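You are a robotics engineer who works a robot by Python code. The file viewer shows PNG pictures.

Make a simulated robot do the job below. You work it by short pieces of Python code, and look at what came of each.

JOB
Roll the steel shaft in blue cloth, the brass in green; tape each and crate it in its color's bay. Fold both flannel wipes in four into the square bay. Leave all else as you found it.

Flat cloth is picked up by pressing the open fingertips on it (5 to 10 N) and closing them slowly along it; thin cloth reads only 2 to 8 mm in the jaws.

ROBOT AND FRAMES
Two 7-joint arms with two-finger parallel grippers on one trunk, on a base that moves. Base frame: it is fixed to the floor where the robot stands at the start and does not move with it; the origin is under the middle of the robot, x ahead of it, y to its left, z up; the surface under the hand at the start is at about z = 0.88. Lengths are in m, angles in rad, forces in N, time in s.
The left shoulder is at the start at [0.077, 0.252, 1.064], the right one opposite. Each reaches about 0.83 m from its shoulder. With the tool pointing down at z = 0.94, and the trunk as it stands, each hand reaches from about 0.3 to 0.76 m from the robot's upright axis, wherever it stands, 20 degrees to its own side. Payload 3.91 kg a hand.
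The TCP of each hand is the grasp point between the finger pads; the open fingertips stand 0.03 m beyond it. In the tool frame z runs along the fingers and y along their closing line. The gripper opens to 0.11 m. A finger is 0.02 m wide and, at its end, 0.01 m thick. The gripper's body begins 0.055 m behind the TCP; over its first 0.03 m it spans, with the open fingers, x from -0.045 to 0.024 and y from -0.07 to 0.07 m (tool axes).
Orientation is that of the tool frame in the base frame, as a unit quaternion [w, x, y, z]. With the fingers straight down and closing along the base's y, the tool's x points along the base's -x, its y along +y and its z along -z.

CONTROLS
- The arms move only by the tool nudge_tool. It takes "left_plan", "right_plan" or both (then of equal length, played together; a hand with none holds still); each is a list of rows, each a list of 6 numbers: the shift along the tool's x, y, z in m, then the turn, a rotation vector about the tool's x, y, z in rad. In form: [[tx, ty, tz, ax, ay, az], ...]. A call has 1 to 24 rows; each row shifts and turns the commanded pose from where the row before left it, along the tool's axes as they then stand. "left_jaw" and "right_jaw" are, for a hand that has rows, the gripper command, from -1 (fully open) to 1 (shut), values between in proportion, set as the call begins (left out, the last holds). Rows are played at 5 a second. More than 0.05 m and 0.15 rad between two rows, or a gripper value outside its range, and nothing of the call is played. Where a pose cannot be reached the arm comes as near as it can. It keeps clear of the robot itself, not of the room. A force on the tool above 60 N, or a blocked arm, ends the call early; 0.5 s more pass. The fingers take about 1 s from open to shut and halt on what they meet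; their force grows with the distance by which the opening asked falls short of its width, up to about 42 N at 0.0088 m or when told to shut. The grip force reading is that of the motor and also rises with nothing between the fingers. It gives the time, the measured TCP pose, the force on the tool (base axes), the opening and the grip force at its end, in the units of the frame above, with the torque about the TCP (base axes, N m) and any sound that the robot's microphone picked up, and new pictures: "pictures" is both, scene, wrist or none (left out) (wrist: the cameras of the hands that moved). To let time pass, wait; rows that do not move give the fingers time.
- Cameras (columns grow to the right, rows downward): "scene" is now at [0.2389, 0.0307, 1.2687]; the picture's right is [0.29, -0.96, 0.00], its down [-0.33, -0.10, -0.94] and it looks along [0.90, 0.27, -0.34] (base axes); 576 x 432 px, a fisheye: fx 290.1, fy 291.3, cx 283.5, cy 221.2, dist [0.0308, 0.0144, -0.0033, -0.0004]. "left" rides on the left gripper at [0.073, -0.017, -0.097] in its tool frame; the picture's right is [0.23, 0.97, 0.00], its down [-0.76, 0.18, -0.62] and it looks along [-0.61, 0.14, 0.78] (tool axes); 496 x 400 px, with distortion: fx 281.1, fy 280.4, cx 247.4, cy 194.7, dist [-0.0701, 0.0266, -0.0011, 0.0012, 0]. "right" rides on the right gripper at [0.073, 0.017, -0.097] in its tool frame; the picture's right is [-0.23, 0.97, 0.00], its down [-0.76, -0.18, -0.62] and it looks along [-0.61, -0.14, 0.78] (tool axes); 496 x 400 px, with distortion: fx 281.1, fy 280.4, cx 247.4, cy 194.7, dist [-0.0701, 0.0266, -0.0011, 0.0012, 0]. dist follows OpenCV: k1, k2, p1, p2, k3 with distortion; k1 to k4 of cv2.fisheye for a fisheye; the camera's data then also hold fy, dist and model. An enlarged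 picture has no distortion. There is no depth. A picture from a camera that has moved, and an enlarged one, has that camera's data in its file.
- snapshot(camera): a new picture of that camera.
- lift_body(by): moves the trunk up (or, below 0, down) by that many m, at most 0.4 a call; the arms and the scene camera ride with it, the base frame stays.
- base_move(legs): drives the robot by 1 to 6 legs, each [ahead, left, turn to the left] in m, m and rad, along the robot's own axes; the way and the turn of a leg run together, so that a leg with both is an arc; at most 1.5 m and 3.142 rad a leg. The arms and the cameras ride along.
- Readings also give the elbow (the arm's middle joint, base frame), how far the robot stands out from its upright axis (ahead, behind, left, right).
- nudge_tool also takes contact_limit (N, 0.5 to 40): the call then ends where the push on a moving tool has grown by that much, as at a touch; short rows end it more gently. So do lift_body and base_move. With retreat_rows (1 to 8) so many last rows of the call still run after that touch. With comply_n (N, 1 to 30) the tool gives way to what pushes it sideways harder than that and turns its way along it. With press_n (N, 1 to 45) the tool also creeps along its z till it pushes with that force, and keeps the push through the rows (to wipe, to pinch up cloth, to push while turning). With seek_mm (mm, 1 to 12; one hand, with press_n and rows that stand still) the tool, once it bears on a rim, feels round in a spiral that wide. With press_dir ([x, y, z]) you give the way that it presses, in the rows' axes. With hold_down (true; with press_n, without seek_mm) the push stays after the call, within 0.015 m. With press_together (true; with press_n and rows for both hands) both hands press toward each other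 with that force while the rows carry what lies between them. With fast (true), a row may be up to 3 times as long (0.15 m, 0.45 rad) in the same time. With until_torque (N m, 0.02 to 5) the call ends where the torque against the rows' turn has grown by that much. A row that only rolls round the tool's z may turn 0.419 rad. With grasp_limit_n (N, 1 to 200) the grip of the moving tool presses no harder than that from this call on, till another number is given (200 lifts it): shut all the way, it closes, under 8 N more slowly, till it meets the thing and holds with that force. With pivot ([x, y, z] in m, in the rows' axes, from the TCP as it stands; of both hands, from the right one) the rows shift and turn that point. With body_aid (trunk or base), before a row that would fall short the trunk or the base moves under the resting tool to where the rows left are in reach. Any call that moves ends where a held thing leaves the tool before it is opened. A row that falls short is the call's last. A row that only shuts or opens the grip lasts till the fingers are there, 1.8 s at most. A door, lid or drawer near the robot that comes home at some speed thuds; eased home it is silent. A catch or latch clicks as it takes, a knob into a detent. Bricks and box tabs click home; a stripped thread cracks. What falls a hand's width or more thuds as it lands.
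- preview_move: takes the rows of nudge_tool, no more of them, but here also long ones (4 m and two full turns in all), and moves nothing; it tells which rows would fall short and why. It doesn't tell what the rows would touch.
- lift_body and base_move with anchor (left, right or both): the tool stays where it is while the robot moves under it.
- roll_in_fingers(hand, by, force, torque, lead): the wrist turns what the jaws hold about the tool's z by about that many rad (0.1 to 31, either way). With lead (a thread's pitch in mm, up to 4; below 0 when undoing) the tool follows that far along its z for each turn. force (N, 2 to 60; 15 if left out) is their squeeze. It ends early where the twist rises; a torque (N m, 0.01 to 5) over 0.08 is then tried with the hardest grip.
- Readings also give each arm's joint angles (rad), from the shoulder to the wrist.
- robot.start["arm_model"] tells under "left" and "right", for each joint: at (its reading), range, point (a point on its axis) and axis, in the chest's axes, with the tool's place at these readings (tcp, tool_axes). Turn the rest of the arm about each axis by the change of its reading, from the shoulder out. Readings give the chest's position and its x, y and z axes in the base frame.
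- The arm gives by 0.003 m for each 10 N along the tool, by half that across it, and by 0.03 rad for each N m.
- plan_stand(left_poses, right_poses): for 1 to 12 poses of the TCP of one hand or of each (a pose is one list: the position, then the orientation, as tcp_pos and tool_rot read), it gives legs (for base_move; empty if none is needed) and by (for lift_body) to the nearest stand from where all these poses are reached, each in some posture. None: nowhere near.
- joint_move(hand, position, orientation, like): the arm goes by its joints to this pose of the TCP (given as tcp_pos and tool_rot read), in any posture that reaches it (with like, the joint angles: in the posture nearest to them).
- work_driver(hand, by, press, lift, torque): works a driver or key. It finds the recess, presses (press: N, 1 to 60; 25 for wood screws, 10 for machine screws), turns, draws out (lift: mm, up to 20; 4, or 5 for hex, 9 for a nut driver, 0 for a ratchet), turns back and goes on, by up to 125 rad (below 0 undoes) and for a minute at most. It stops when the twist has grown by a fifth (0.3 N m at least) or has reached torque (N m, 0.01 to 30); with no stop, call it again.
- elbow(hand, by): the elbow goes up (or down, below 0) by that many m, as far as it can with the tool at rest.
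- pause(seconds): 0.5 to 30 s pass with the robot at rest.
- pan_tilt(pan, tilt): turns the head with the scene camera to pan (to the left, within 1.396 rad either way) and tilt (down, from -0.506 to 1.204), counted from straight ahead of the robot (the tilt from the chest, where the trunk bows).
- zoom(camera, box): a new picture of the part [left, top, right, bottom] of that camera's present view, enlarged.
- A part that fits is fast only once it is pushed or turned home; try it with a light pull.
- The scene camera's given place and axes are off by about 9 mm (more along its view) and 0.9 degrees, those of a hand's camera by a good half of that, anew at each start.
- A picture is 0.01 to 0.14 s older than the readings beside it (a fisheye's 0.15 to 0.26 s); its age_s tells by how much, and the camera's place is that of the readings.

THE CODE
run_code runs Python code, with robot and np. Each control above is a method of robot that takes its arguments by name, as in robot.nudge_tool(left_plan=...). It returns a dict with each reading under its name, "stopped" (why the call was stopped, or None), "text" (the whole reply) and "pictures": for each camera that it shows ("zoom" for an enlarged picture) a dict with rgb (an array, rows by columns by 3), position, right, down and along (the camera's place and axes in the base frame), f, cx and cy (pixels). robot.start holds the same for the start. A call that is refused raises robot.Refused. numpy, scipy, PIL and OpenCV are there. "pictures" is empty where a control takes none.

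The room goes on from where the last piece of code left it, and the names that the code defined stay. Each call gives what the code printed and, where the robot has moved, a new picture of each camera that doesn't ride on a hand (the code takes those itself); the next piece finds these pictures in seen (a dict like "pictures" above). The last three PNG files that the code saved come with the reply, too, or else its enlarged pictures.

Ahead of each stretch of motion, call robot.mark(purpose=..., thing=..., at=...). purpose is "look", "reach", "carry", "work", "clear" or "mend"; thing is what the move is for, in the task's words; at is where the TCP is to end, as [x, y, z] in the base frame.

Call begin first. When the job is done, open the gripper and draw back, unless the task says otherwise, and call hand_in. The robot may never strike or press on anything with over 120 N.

Request:
begin()

```text
The code runs in /workdir/runs/start0.
clock: 0.0
left_tcp_pos: [0.4624, 0.3881, 1.1979]
left_tool_rot: [0.002, 0.001, 1.0, 0.003]
left_wrist_force: [0.0, 0.0, 0.0]
left_moment: [0.0, 0.0, 0.0]
left_gripper_width: 0.1101
left_grasp_force: 0.0
left_joint angles: [0.215, 2.351, 0.707, 1.442, 2.278, -1.831, 0.379]
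left_elbow: [0.183, 0.4749, 1.289]
right_tcp_pos: [0.3629, -0.0104, 1.2161]
right_tool_rot: [0.001, -0.004, 1.0, 0.001]
right_wrist_force: [0.0, 0.0, 0.0]
right_moment: [0.0, 0.0, 0.0]
right_gripper_width: 0.1101
right_grasp_force: 0.1
right_joint angles: [2.808, 0.199, -1.304, 1.513, -0.883, 1.937, -1.613]
right_elbow: [0.3311, -0.2901, 1.2771]
trunk travel left (down, up): [-0.327, 0.188]
robot x, y, heading: [0.0018, 0.0005, 0.0]
stands out: [0.51, 0.31, 0.55, 0.36]
chest position: [0.0597, 0.0001, 1.0742]
chest axes: [[0.8466, 0.0, -0.5323], [0.0, 1.0, 0.0], [0.5323, 0.0, 0.8466]]
head pan, tilt: [0.297, 0.351]
at 0 s; pictures: scene
```

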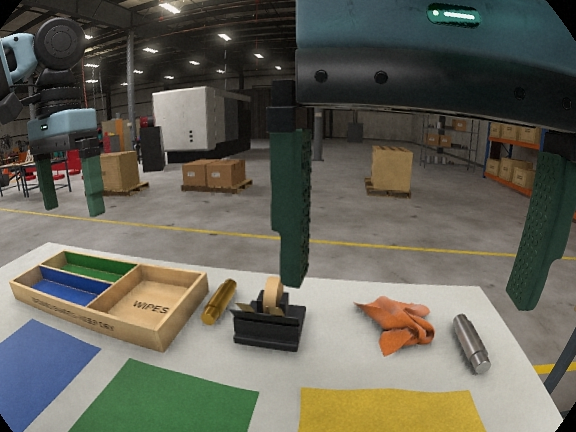

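```python
import numpy as np, cv2, json
from PIL import Image
s=robot.start
print(s.keys())
print(s['arm_model'])
for k,v in s['pictures'].items():
    print(k,{a:b for a,b in v.items() if a!='rgb'})
l=robot.snapshot(camera='left'); r=robot.snapshot(camera='right')
print(l['text'])
for k,v in list(l['pictures'].items())+list(r['pictures'].items()):
    print(k,{a:b for a,b in v.items() if a!='rgb'})
    Image.fromarray(v['rgb']).resize((992,800),Image.LANCZOS).save(k+'.png')
import os; print(os.listdir('.'))
```

```text
dict_keys(['stopped', 'text', 'clock', 'left_tcp_pos', 'left_tool_rot', 'left_wrist_force', 'left_moment', 'left_gripper_width', 'left_grasp_force', 'left_joint angles', 'left_elbow', 'right_tcp_pos', 'right_tool_rot', 'right_wrist_force', 'right_moment', 'right_gripper_width', 'right_grasp_force', 'right_joint angles', 'right_elbow', 'trunk travel left (down, up)', 'robot x, y, heading', 'stands out', 'chest position', 'chest axes', 'head pan, tilt', 'pictures', 'arm_model'])
{'left': {'at': [0.21415, 2.35183, 0.70616, 1.44129, 2.27748, -1.83137, 0.37856], 'range': [[-1.15192, 2.96706], [-0.40143, 2.56563], [-2.56563, 2.56563], [0.03491, 2.51327], [-2.86234, 2.86234], [-2.00713, 2.00713], [-3.00197, 3.00197]], 'point': [[0.02, 0.182, 0.0], [0.02, 0.252, 0.0], [0.0051, 0.3229, 0.0687], [-0.0104, 0.4747, 0.2473], [0.0436, 0.4621, 0.3338], [0.1733, 0.3866, 0.4791], [0.2028, 0.387, 0.4327]], 'axis': [[0.0, -1.0, 0.0], [0.9771, 0.0, 0.2126], [0.1496, -0.7102, -0.6879], [0.7489, 0.5356, -0.3901], [-0.6208, 0.3612, -0.6958], [-0.31, -0.9283, -0.2053], [-0.5359, -0.0078, 0.8443]], 'slides': [False, False, False, False, False, False, False], 'tcp': [0.2751, 0.3881, 0.3187], 'tool_axes': [[-0.8443, 0.0024, -0.5359], [-0.0022, 1.0, 0.0078], [0.5359, 0.0078, -0.8443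]]}, 'right': {'at': [2.80789, 0.19967, -1.30428, 1.51233, -0.88383, 1.93714, -1.61199], 'range': [[-1.15192, 2.96706], [-0.40143, 2.56563], [-2.56563, 2.56563], [0.03491, 2.51327], [-2.86234, 2.86234], [-2.00713, 2.00713], [-3.00197, 3.00197]], 'point': [[0.02, -0.182, 0.0], [0.02, -0.252, 0.0], [0.0521, -0.2718, 0.0925], [0.1213, -0.2896, 0.3162], [0.1148, -0.2056, 0.375], [0.0799, -0.0108, 0.442], [0.1092, -0.0107, 0.3955]], 'axis': [[0.0, -1.0, 0.0], [0.9448, 0.0, -0.3275], [0.321, -0.1983, 0.9261], [-0.9286, -0.2581, 0.2666], [-0.1671, 0.9324, 0.3206], [-0.8451, 0.032, -0.5336], [0.5339, 0.0022, -0.8455]], 'slides': [False, False, False, False, False, False, False], 'tcp': [0.1813, -0.0104, 0.2813], 'tool_axes': [[-0.8455, -0.0091, -0.5339], [-0.0089, 1.0, -0.003], [0.5339, 0.0022, -0.8455]]}}
scene {'position': array([0.2389, 0.0307, 1.2687]), 'right': array([ 0.2919, -0.9565,  0.    ]), 'down': array([-0.328 , -0.1001, -0.9394]), 'along': array([ 0.8985,  0.2742, -0.3429]), 'f': 290.1, 'cx': 283.5, 'cy': 221.2, 'fy': 291.3, 'dist': array([ 0.0308,  0.0144, -0.0033, -0.0004]), 'model': 'fisheye', 'age_s': 0.196}
right {'position': array([0.2898, 0.0051, 1.3128]), 'right': array([0.2183, 0.9759, 0.0015]), 'down': array([ 0.7621, -0.1714,  0.6243]), 'along': array([ 0.6095, -0.1352, -0.7812]), 'f': 281.1, 'cx': 247.4, 'cy': 194.7, 'fy': 280.4, 'dist': array([-0.0701,  0.0266, -0.0011,  0.0012,  0.    ]), 'model': 'radial', 'age_s': 0.036}
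left {'position': array([0.3886, 0.3711, 1.2955]), 'right': array([-0.2249,  0.9744,  0.0056]), 'down': array([0.7594, 0.1717, 0.6275]), 'along': array([ 0.6105,  0.1454, -0.7786]), 'f': 281.1, 'cx': 247.4, 'cy': 194.7, 'fy': 280.4, 'dist': array([-0.0701,  0.0266, -0.0011,  0.0012,  0.    ]), 'model': 'radial', 'age_s': 0.034}
taken
left {'position': array([0.3886, 0.3711, 1.2955]), 'right': array([-0.2249,  0.9744,  0.0056]), 'down': array([0.7594, 0.1717, 0.6275]), 'along': array([ 0.6105,  0.1454, -0.7786]), 'f': 281.1, 'cx': 247.4, 'cy': 194.7, 'fy': 280.4, 'dist': array([-0.0701,  0.0266, -0.0011,  0.0012,  0.    ]), 'model': 'radial', 'age_s': 0.034}
right {'position': array([0.2898, 0.0051, 1.3128]), 'right': array([0.2183, 0.9759, 0.0015]), 'down': array([ 0.7621, -0.1714,  0.6243]), 'along': array([ 0.6095, -0.1352, -0.7812]), 'f': 281.1, 'cx': 247.4, 'cy': 194.7, 'fy': 280.4, 'dist': array([-0.0701,  0.0266, -0.0011,  0.0012,  0.    ]), 'model': 'radial', 'age_s': 0.036}
['now.json', '.link', '.new', '.mark', '.shown', 'printed.txt', 'left.png', 'pics', 'right.png']
at 0 s; pictures: left.png, right.png
```

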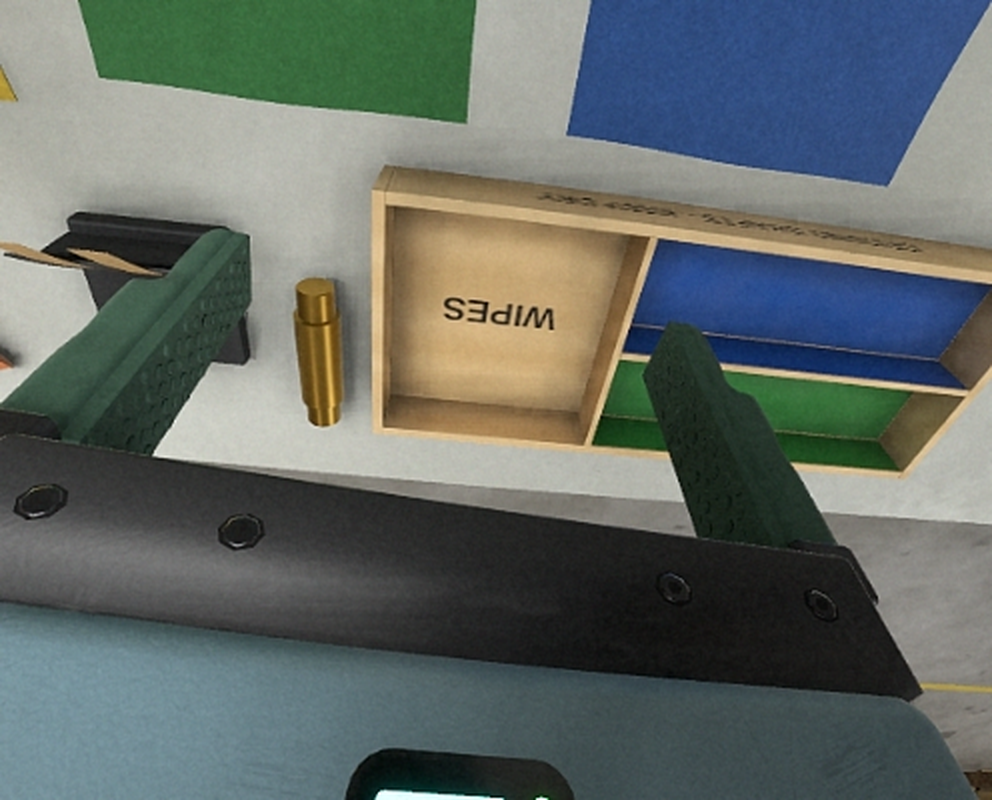

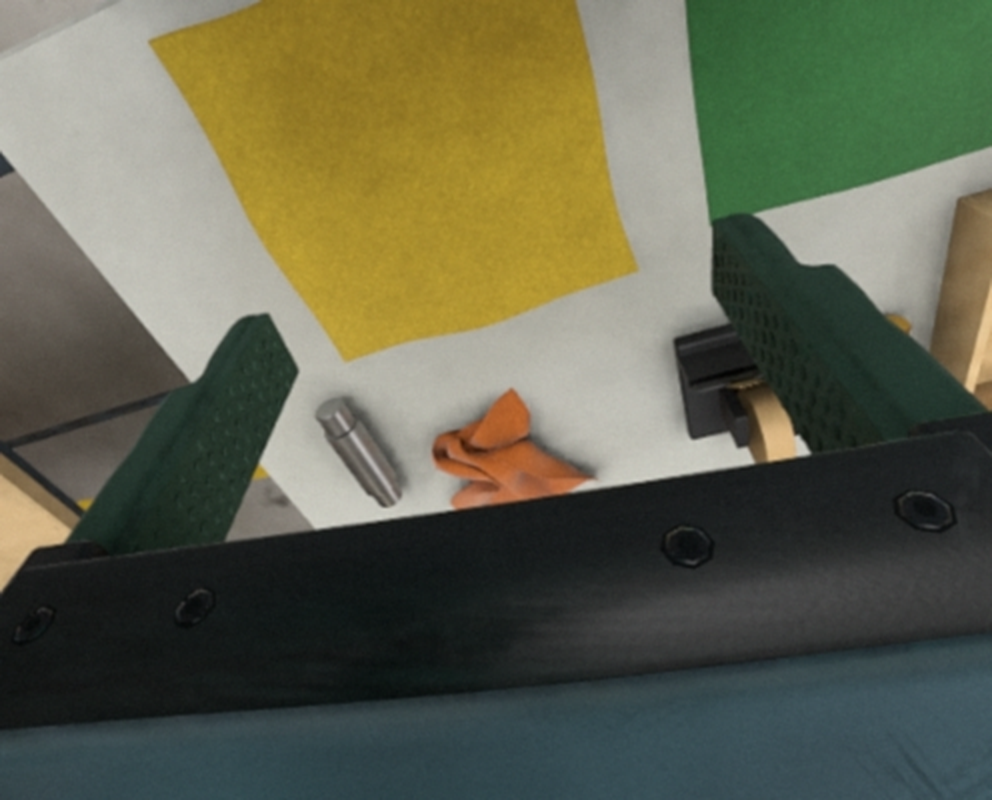

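```python
P0={'left':l['pictures']['left'],'right':r['pictures']['right'],'scene':s['pictures']['scene']}
z1=robot.zoom(camera='scene',box=[200,250,344,358])
z2=robot.zoom(camera='scene',box=[340,270,510,397])
Z0=[z1['pictures']['zoom'],z2['pictures']['zoom']]
for z in Z0: print({a:b for a,b in z.items() if a!='rgb'}, z['rgb'].shape)
robot.mark(purpose='look',thing='bench with cloths, shafts, tape and crate',at=[0.3629,-0.0104,1.2161])
o=robot.pan_tilt(pan=0.3,tilt=0.9)
print(o['text'])
P1=o['pictures']['scene']
Image.fromarray(P1['rgb']).resize((1152,864),Image.LANCZOS).save('a.png')
Image.fromarray(Z0[0]['rgb']).save('b.png');Image.fromarray(Z0[1]['rgb']).save('c.png')
```

```text
{'position': array([0.2389, 0.0307, 1.2687]), 'right': array([ 0.2919, -0.9565,  0.    ]), 'down': array([-0.328 , -0.1001, -0.9394]), 'along': array([ 0.8985,  0.2742, -0.3429]), 'f': 1060.3, 'cx': 335.6, 'cy': -38.8, 'age_s': 0.196} (576, 576, 3)
{'position': array([0.2389, 0.0307, 1.2687]), 'right': array([ 0.2919, -0.9565,  0.    ]), 'down': array([-0.328 , -0.1001, -0.9394]), 'along': array([ 0.8985,  0.2742, -0.3429]), 'f': 632.0, 'cx': -125.8, 'cy': -37.5, 'age_s': 0.196} (576, 576, 3)
clock: 1.0
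left_tcp_pos: [0.4624, 0.3881, 1.1979]
left_tool_rot: [0.002, 0.001, 1.0, 0.003]
left_wrist_force: [0.0, -0.1, 0.0]
left_moment: [0.01, 0.0, 0.0]
left_gripper_width: 0.1101
left_grasp_force: 0.1
left_joint angles: [0.215, 2.351, 0.707, 1.442, 2.278, -1.831, 0.379]
left_elbow: [0.183, 0.4749, 1.289]
right_tcp_pos: [0.3629, -0.0103, 1.2161]
right_tool_rot: [0.001, -0.004, 1.0, 0.001]
right_wrist_force: [0.0, 0.0, -0.2]
right_moment: [0.0, 0.0, 0.0]
right_gripper_width: 0.1101
right_grasp_force: 0.1
right_joint angles: [2.808, 0.199, -1.304, 1.513, -0.883, 1.937, -1.613]
right_elbow: [0.3311, -0.2901, 1.2771]
trunk travel left (down, up): [-0.327, 0.188]
robot x, y, heading: [0.0018, 0.0005, 0.0]
stands out: [0.51, 0.31, 0.55, 0.36]
chest position: [0.0597, 0.0001, 1.0742]
chest axes: [[0.8466, 0.0, -0.5323], [0.0, 1.0, 0.0], [0.5323, 0.0, 0.8466]]
head pan, tilt: [0.297, 0.351]
cut short: leg 1
at 1 s; pictures: scene, a.png, b.png, c.png
```

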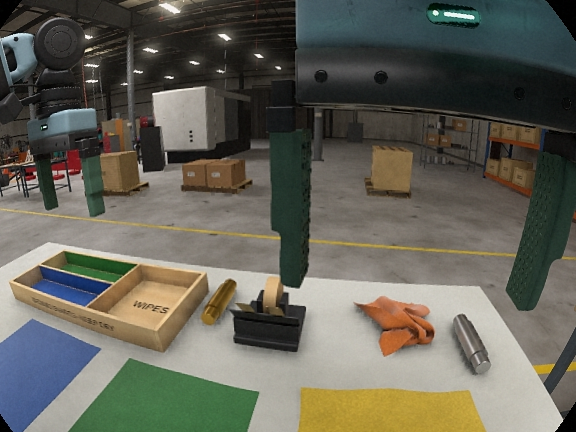

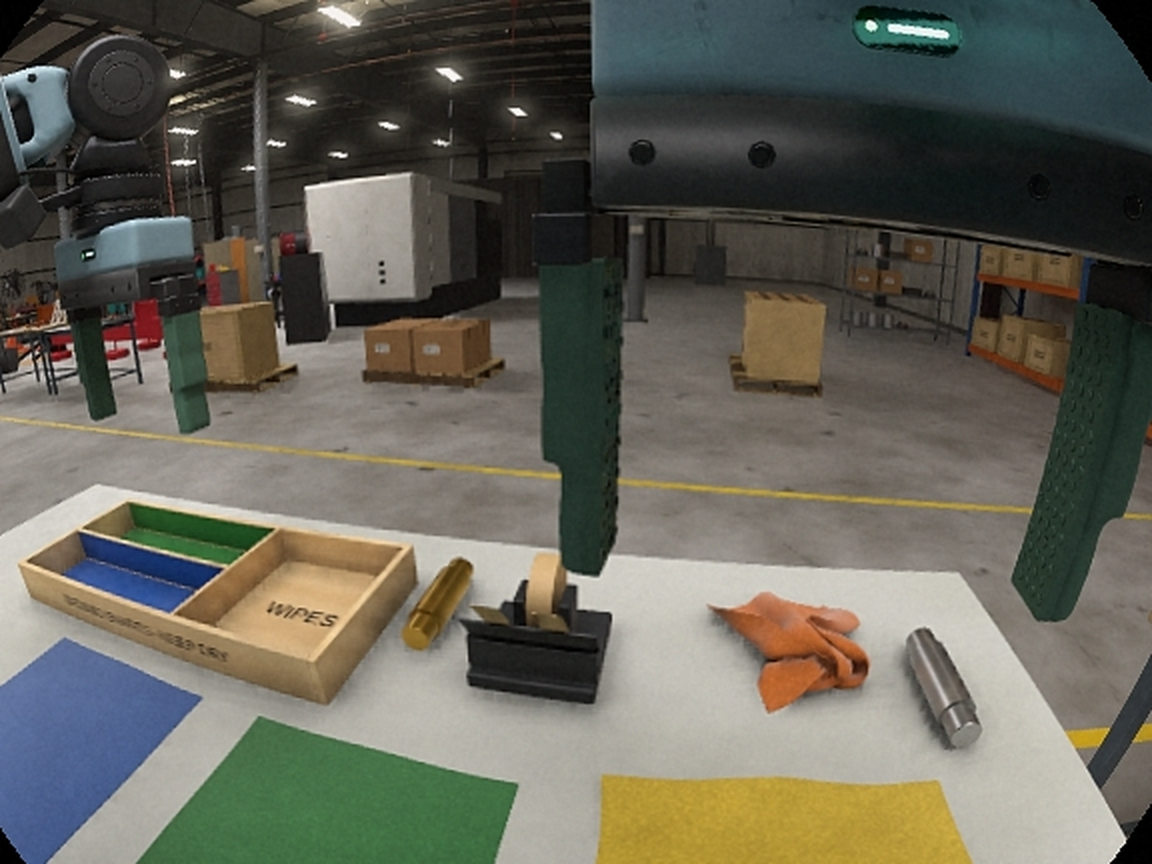

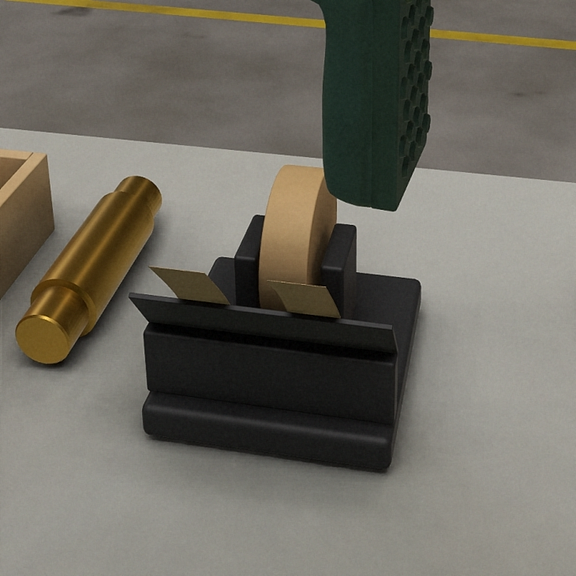

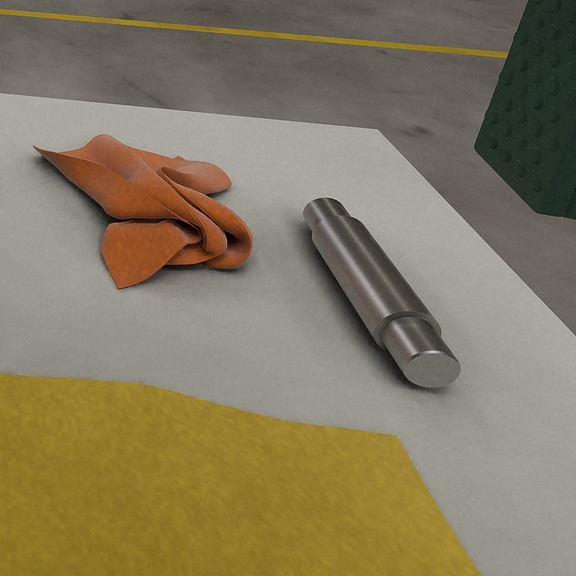

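```python
print(o['stopped'])
from scipy.spatial.transform import Rotation as Rot
def ray(P,u,v):
    if 'dist' in P and P.get('model')=='fisheye':
        K=np.array([[P['f'],0,P['cx']],[0,P.get('fy',P['f']),P['cy']],[0,0,1.]])
        x,y=cv2.fisheye.undistortPoints(np.array([[[u,v]]],float),K,np.array(P['dist'],float))[0,0]
    elif 'dist' in P:
        K=np.array([[P['f'],0,P['cx']],[0,P.get('fy',P['f']),P['cy']],[0,0,1.]])
        x,y=cv2.undistortPointsIter(np.array([[[u,v]]],float),K,np.array(P['dist'],float),None,None,(3,50,1e-9))[0,0]
    else:
        x=(u-P['cx'])/P['f'];y=(v-P['cy'])/P.get('fy',P['f'])
    d=x*np.array(P['right'])+y*np.array(P['down'])+np.array(P['along'])
    return np.array(P['position']),d/np.linalg.norm(d)
def onz(P,u,v,z=0.88):
    p,d=ray(P,u,v); return p+d*(z-p[2])/d[2]
def proj(P,X):
    X=np.asarray(X,float); sh=X.shape[:-1]; X=X.reshape(-1,3)
    R=np.array([P['right'],P['down'],P['along']]); c=(X-P['position'])@R.T
    fy=P.get('fy',P['f'])
    if 'dist' in P and P.get('model')=='fisheye':
        rr=np.hypot(c[:,0],c[:,1])+1e-12; th=np.arctan2(rr,c[:,2]); k=P['dist']
        td=th*(1+k[0]*th**2+k[1]*th**4+k[2]*th**6+k[3]*th**8); x=c[:,0]/rr*td; y=c[:,1]/rr*td
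    else:
        zz=np.where(c[:,2]>1e-4,c[:,2],1e-4)
        x=c[:,0]/zz;y=c[:,1]/zz
        if 'dist' in P:
            k1,k2,p1,p2,k3=P['dist']; r2=x*x+y*y; f=1+k1*r2+k2*r2**2+k3*r2**3
            x,y=x*f+2*p1*x*y+p2*(r2+2*x*x), y*f+p1*(r2+2*y*y)+2*p2*x*y
    return np.stack([P['f']*x+P['cx'],fy*y+P['cy']],-1).reshape(sh+(2,))
def tri(obs):
    A=np.zeros((3,3));b=np.zeros(3);L=[]
    for P,u,v in obs:
        p,d=ray(P,u,v);M=np.eye(3)-np.outer(d,d);A+=M;b+=M@p;L.append((p,M))
    X=np.linalg.solve(A,b)
    return X,[round(float(np.linalg.norm(M@(X-p))),4) for p,M in L]
def ortho(P,x0,x1,y0,y1,z=0.88,res=0.001,grid=0.05,name=None):
    xs=np.arange(x1,x0,-res);ys=np.arange(y1,y0,-res)
    X=np.stack(list(np.meshgrid(xs,ys,indexing='ij'))+[np.full((len(xs),len(ys)),z)],-1)
    uv=proj(P,X).astype(np.float32)
    im=cv2.remap(np.ascontiguousarray(P['rgb']),uv[...,0],uv[...,1],cv2.INTER_CUBIC)
    if grid:
        ov=im.copy()
        for x in np.arange(np.ceil(x0/grid)*grid,x1,grid):
            i=int(round((x1-x)/res));cv2.line(ov,(0,i),(im.shape[1],i),(255,255,255),1);cv2.putText(im,'%.2f'%x,(2,i-2),0,0.4,(255,0,0),1);cv2.putText(ov,'%.2f'%x,(2,i-2),0,0.4,(255,0,0),1)
        for y in np.arange(np.ceil(y0/grid)*grid,y1,grid):
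            j=int(round((y1-y)/res));cv2.line(ov,(j,0),(j,im.shape[0]),(255,255,255),1);cv2.putText(im,'%.2f'%y,(j+2,12),0,0.4,(255,0,0),1);cv2.putText(ov,'%.2f'%y,(j+2,12),0,0.4,(255,0,0),1)
        im=cv2.addWeighted(im,0.7,ov,0.3,0)
    if name: Image.fromarray(im).save(name)
    return im
np.set_printoptions(precision=4,suppress=True)
ortho(P0['scene'],0.2,0.95,-0.35,0.95,name='a.png');ortho(P0['left'],0.2,0.95,-0.35,0.95,name='b.png');ortho(P0['right'],0.2,0.95,-0.35,0.95,name='c.png')
```

```text
None
at 1 s; pictures: a.png, b.png, c.png
```

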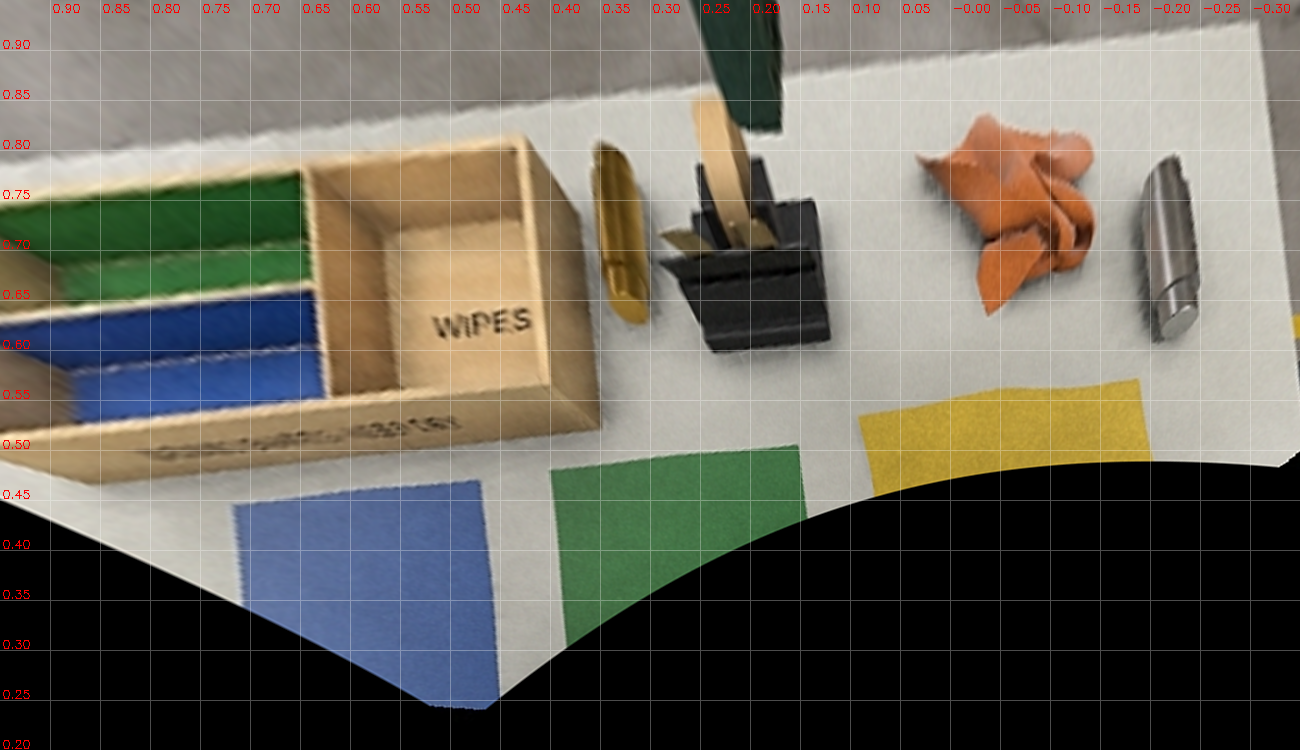

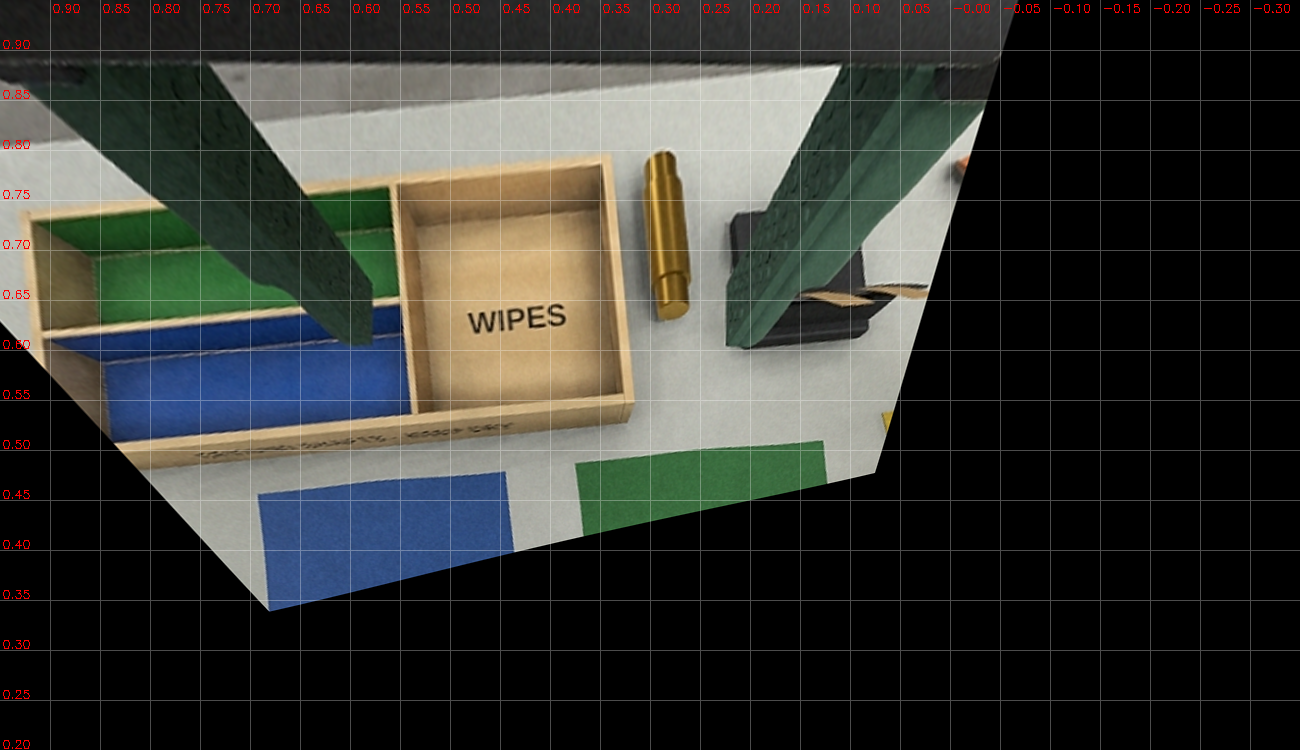

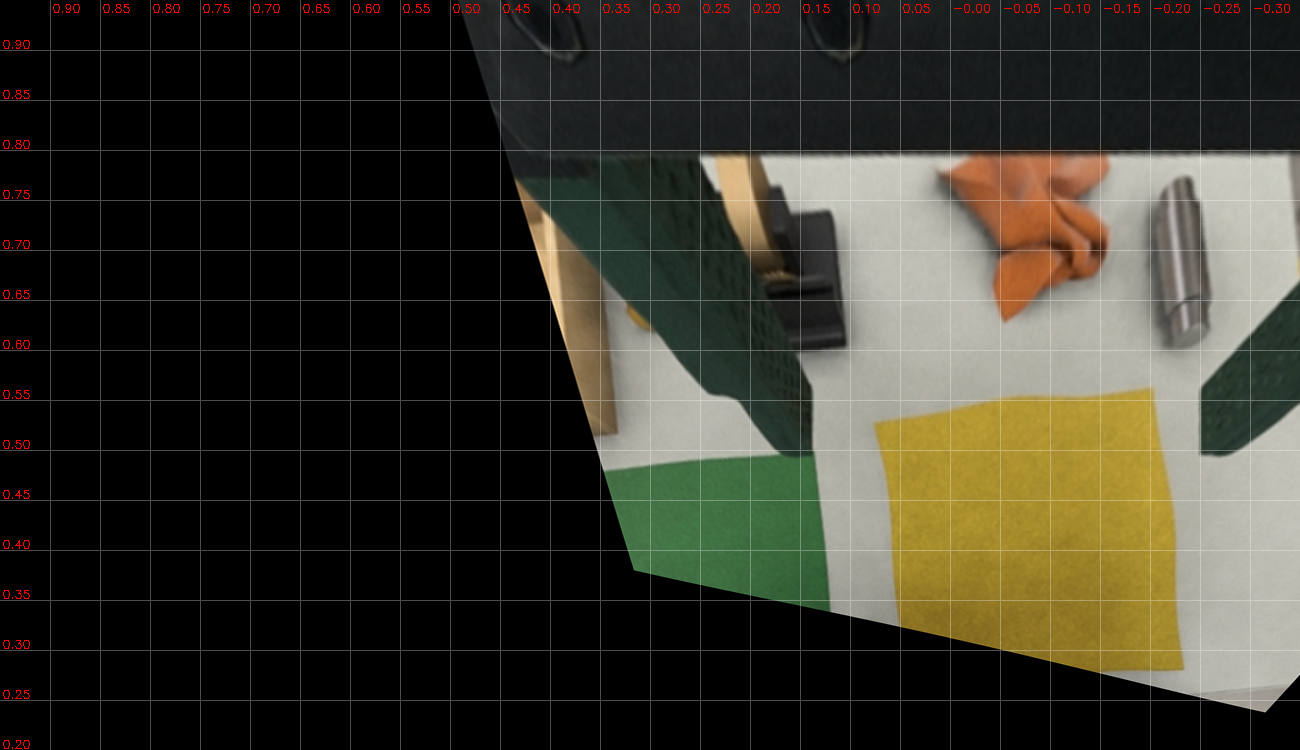

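```python
from scipy.spatial.transform import Slerp
from scipy.interpolate import PchipInterpolator, CubicSpline
ST=dict(o)
def q2R(q): return Rot.from_quat([q[1],q[2],q[3],q[0]])
def R2q(R):
    q=R.as_quat(); return [q[3],q[0],q[1],q[2]]
RD=Rot.from_quat([0,1,0,0])
def ori(yaw=0,pitch=0,roll=0):
    # degrees. yaw about base z; pitch>0: fingers point ahead (yawed x); roll>0: fingers point to the left (yawed y)
    return Rot.from_euler('z',yaw,degrees=True)*Rot.from_euler('y',-pitch,degrees=True)*Rot.from_euler('x',roll,degrees=True)*RD
def pose(h): return np.array(ST[h+'_tcp_pos'],float),q2R(ST[h+'_tool_rot'])
def upd(o,show=True):
    global ST
    ST.update({k:v for k,v in o.items() if k not in('pictures',)})
    if show:
        print('t',o.get('clock'),'stop:',o.get('stopped'))
        for h in('left','right'):
            if h+'_tcp_pos' in o:
                R=q2R(o[h+'_tool_rot']).as_matrix()
                print(' ',h,np.array(o[h+'_tcp_pos']),'z',R[:,2].round(2),'y',R[:,1].round(2),'F',o[h+'_wrist_force'],'w',o[h+'_gripper_width'],'g',o[h+'_grasp_force'])
        for ln in o['text'].split('\n'):
            if not ln.startswith(('left_','right_','clock','trunk','robot x','stands','chest','head')): print('  >',ln)
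    return o
def rows_from(p0,R0,poses):
    rows=[];p,R=np.array(p0,float),R0
    for q,Q in poses:
        rows.append([float(x) for x in np.r_[R.inv().apply(np.array(q)-p),(R.inv()*Q).as_rotvec()]]);p,R=np.array(q,float),Q
    return rows
def sample(p0,R0,wps,step=0.045,astep=0.135,n=None,smooth=True,ease=True):
    P=[np.array(p0,float)]+[np.array(w[0],float) for w in wps];Rs=[R0]
    for w in wps: Rs.append(w[1] if w[1] is not None else Rs[-1])
    d=[max(np.linalg.norm(P[i+1]-P[i])/step,(Rs[i].inv()*Rs[i+1]).magnitude()/astep,1e-3) for i in range(len(wps))]
    t=np.r_[0,np.cumsum(d)]
    f=PchipInterpolator(t,np.array(P)) if smooth and len(wps)>1 else (lambda x:np.stack([np.interp(x,t,np.array(P)[:,k]) for k in range(3)],-1))
    sl=Slerp(t,Rot.concatenate(Rs))
    N=n or int(np.ceil(t[-1]+(1 if ease and t[-1]>2 else 0)))
    while True:
        w=np.ones(N)
        if ease and N>=4: w[0]=w[-1]=0.5
        tt=np.clip(np.cumsum(w)/w.sum()*t[-1],0,t[-1])
        out=[(f(x),sl(x)) for x in tt]
        rr=np.array(rows_from(p0,R0,out))
        if n or (np.linalg.norm(rr[:,:3],axis=1).max()<=0.0495 and np.linalg.norm(rr[:,3:],axis=1).max()<=0.149): return out
        N+=1
def jaw(w): return float(np.clip(1-2*w/0.11,-1,1))
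LOG=[]
def plan(L=None,R=None,**k):
    W={h:w for h,w in(('left',L),('right',R)) if w}
    N=max(len(sample(*pose(h),w,**k)) for h,w in W.items())
    k=dict(k);k['n']=N
    return {h:rows_from(*pose(h),sample(*pose(h),w,**k)) for h,w in W.items()}
def move(L=None,R=None,lj=None,rj=None,step=0.045,astep=0.135,n=None,smooth=True,ease=True,hold=0,pics=None,show=True,**kw):
    rows=plan(L,R,step=step,astep=astep,n=n,smooth=smooth,ease=ease)
    rows={h:v+[[0.]*6]*hold for h,v in rows.items()}
    N=len(next(iter(rows.values())));parts=int(np.ceil(N/24));cuts=np.linspace(0,N,parts+1).round().astype(int)
    for i in range(parts):
        a={h+'_plan':v[cuts[i]:cuts[i+1]] for h,v in rows.items()}
        if lj is not None:a['left_jaw']=lj
        if rj is not None:a['right_jaw']=rj
        if pics and i==parts-1:a['pictures']=pics
        o=upd(robot.nudge_tool(**a,**kw),show and i==parts-1)
        if o['stopped']:
            if i<parts-1: upd(o)
            break
    for c,P in o['pictures'].items(): keep(c,P)
    return o
def keep(c,P):
    P['cam']=c
    if c in('left','right'): P['tcp']=pose(c)
    P['base']=list(ST['robot x, y, heading']);P['head']=list(ST['head pan, tilt'])
    LOG.append(P);return P
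def snap(c): return keep(c,robot.snapshot(camera=c)['pictures'][c])
def zoom(c,box):
    P=robot.zoom(camera=c,box=[int(b) for b in box])['pictures']['zoom'];P['zoom']=True;return keep(c,P)
def prev(L=None,R=None):
    a={}
    for h,w in(('left',L),('right',R)):
        if w: a[h+'_plan']=rows_from(*pose(h),[(x[0],x[1]) for x in w])
    print(robot.preview_move(**a)['text'])
def save(P,name,sc=2):
    im=P['rgb'] if isinstance(P,dict) else P
    Image.fromarray(im).resize((int(im.shape[1]*sc),int(im.shape[0]*sc)),Image.LANCZOS).save(name)
for c in P0: keep(c,P0[c])
print(ori(0,30,0).as_matrix()[:,2],ori(0,0,30).as_matrix()[:,2])
prev(R=[((0.62,-0.22,1.06),ori(5)),((0.675,-0.22,0.915),ori(5))])
zl=zoom('left',[0,80,130,210]);save(zl,'a.png',1.5)
zs=zoom('scene',[222,270,318,342]);save(zs,'b.png',1.5)
zr=zoom('right',[320,140,420,240]);save(zr,'c.png',1.5)
```

```text
[ 0.5    0.    -0.866] [ 0.     0.5   -0.866]
every row is in reach
at 1 s; pictures: scene, a.png, b.png, c.png
```

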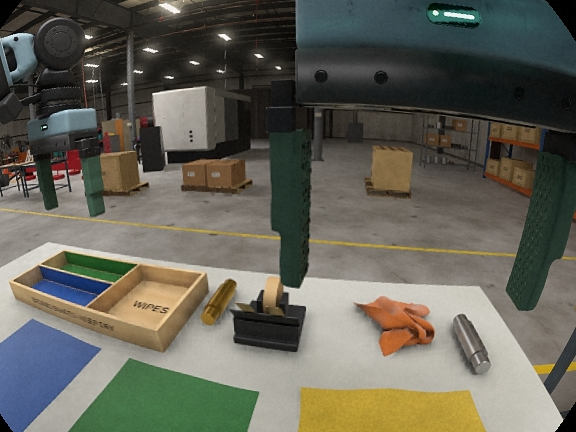

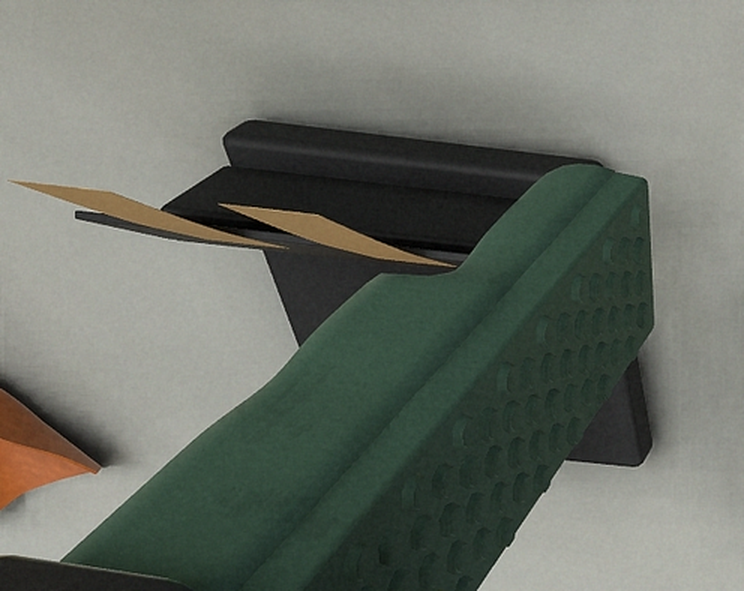

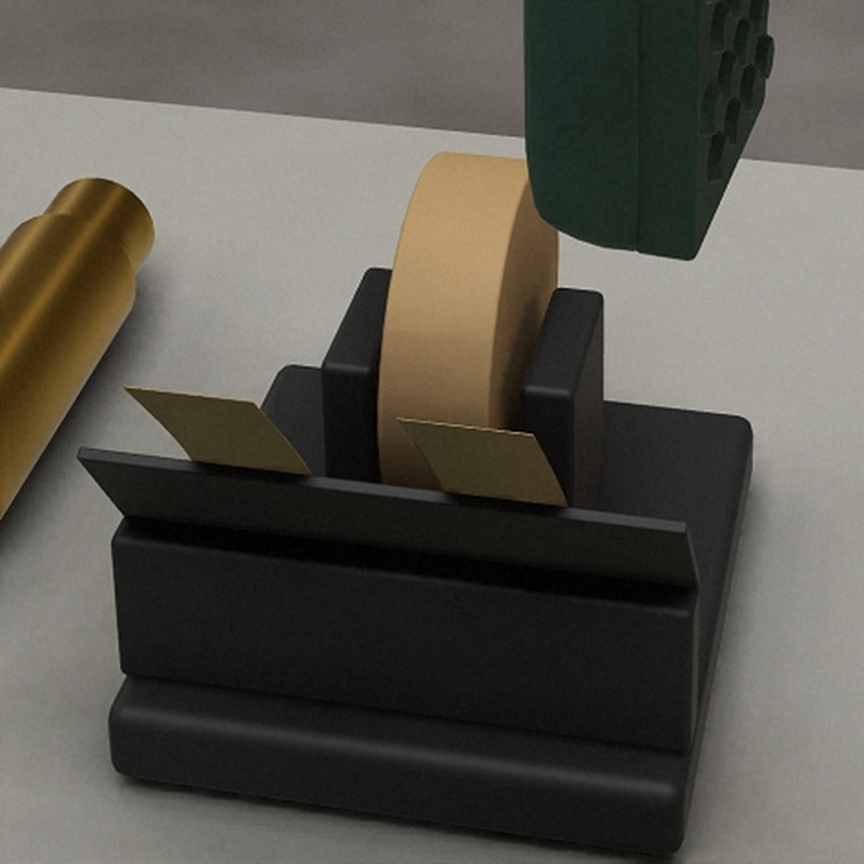

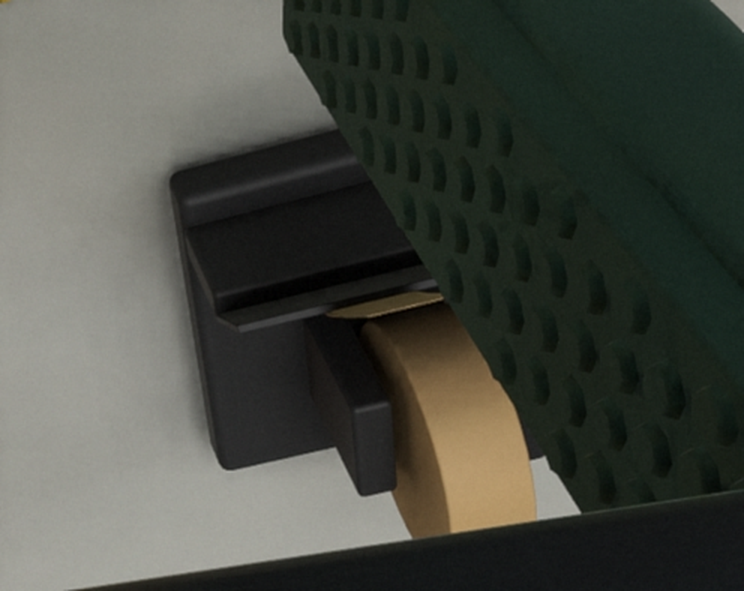

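```python
robot.mark(purpose='reach',thing='steel shaft',at=[0.65,-0.22,1.02])
o=move(R=[((0.52,-0.14,1.15),ori(3)),((0.65,-0.22,1.02),ori(5))],rj=jaw(0.075),pics='wrist')
PR=o['pictures']['right'];save(PR,'a.png')
robot.mark(purpose='look',thing='bench with cloths, shafts, tape and crate',at=[0.65,-0.22,1.02])
o=upd(robot.pan_tilt(pan=0.35,tilt=0.95));print(o['head pan, tilt'])
P1=keep('scene',o['pictures']['scene']);save(P1,'b.png');ortho(P1,0.1,0.95,-0.35,0.95,name='c.png')
```

```text
t 3.7 stop: None
  left [0.4623 0.388  1.198 ] z [ 0.01  0.01 -1.  ] y [0.   1.   0.01] F [-0.6, 0.0, 0.2] w 0.1101 g 0.1
  right [ 0.6502 -0.2195  1.0197] z [-0. -0. -1.] y [-0.09  1.   -0.  ] F [-0.1, -0.1, 0.0] w 0.075 g 0.1
  > right joints allow a turn about the tool's z of: [5.76, -0.349]
t 5.1 stop: None
  left [0.4624 0.3881 1.1979] z [ 0.    0.01 -1.  ] y [0.   1.   0.01] F [-0.6, -0.2, 0.3] w 0.1101 g 0.0
  right [ 0.6502 -0.2197  1.0196] z [ 0. -0. -1.] y [-0.09  1.   -0.  ] F [-0.2, 0.0, 0.2] w 0.075 g 0.0
[0.349, 0.949]
at 5 s; pictures: scene, a.png, b.png, c.png
```

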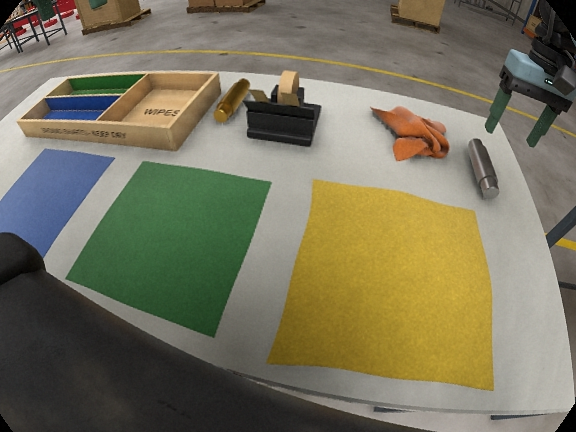

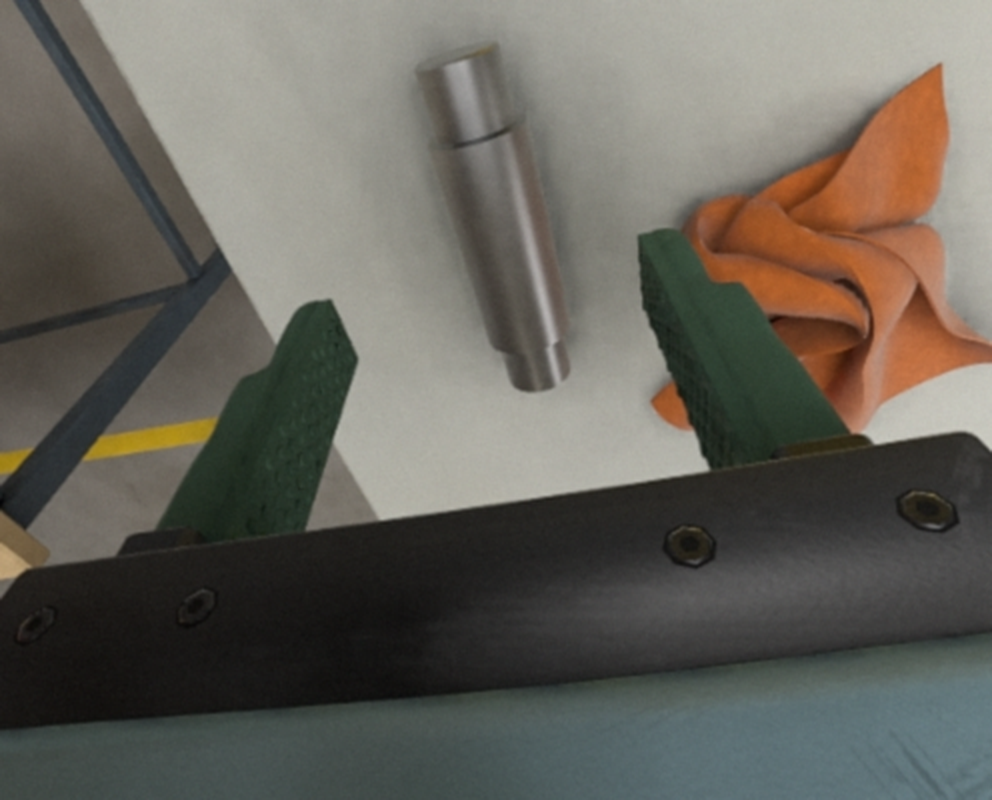

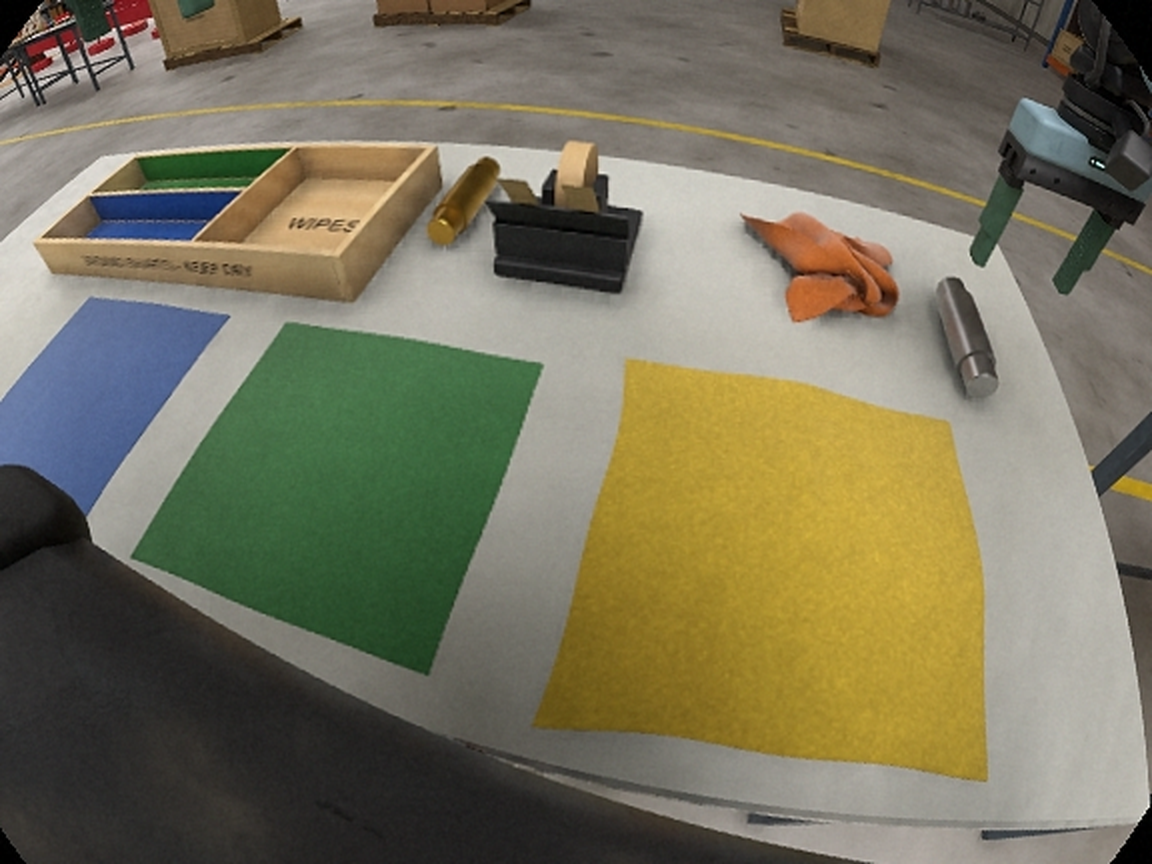

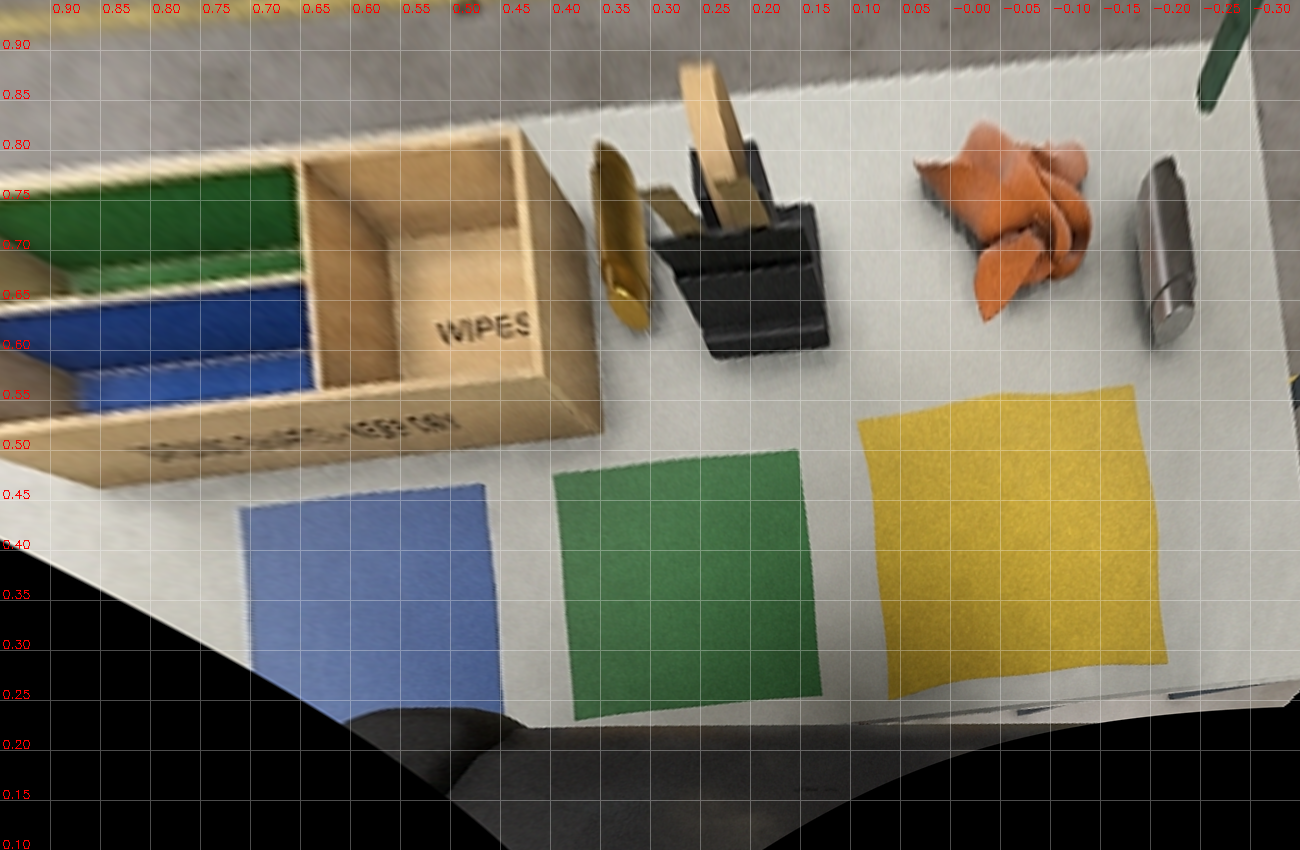

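```python
def fingerpts(h,w=None,tcp=None):
    p,R=tcp or pose(h); w=ST[h+'_gripper_width'] if w is None else w
    L=[[sx*0.01,sy*(w/2+t),0.03] for sy in(-1,1) for t in(0,0.01) for sx in(-1,1)]
    return p+R.apply(L)
def mark(P,X,sc=1.5,col=(255,0,0),im=None):
    if im is None: im=np.array(Image.fromarray(P['rgb']).resize((int(P['rgb'].shape[1]*sc),int(P['rgb'].shape[0]*sc)),Image.LANCZOS))
    for i,(u,v) in enumerate(proj(P,np.atleast_2d(X))):
        if abs(u)<5000 and abs(v)<5000:
            c=(int(round((u+.5)*sc-.5)),int(round((v+.5)*sc-.5)));cv2.circle(im,c,2,col,-1);cv2.putText(im,str(i),(c[0]+3,c[1]-3),0,0.4,col,1)
    return im
def zat(c,X,half=40,base=None):
    B=base or snap(c); u,v=proj(B,X); H,W=B['rgb'].shape[:2]
    l=int(np.clip(u-half,0,W-2*half));t=int(np.clip(v-half,0,H-2*half))
    return zoom(c,[l,t,l+2*half,t+2*half])
CAL={}
ims=[]
for h in('right','left'):
    B=snap(h);F=fingerpts(h)
    for k in(0,1):
        Z=zat(h,F[4*k:4*k+4].mean(0),42,B);CAL[h,h,k]=Z;print(Z['rgb'].shape)
        Z2=dict(Z);Z2['rgb']=(255*(Z['rgb']/255.)**0.6).astype(np.uint8)
        ims.append(mark(Z2,F,1))
save(np.vstack([np.hstack(ims[:2]),np.hstack(ims[2:])]),'a.png',1)
F=fingerpts('right');Z=zat('scene',F.mean(0),48,P1);CAL['scene','right']=Z
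Z2=dict(Z);Z2['rgb']=(255*(Z['rgb']/255.)**0.6).astype(np.uint8);save(mark(Z2,F,1.5),'b.png',1)
F=fingerpts('right',0.1101,P0['right']['tcp']);F=np.vstack([fingerpts('right',0.1101,(np.array(s['right_tcp_pos']),q2R(s['right_tool_rot']))),fingerpts('left')])
save(mark(P0['scene'],F,2),'c.png',1)
```

```text
(394, 496, 3)
(394, 496, 3)
(394, 496, 3)
(394, 496, 3)
at 5 s; pictures: a.png, b.png, c.png
```

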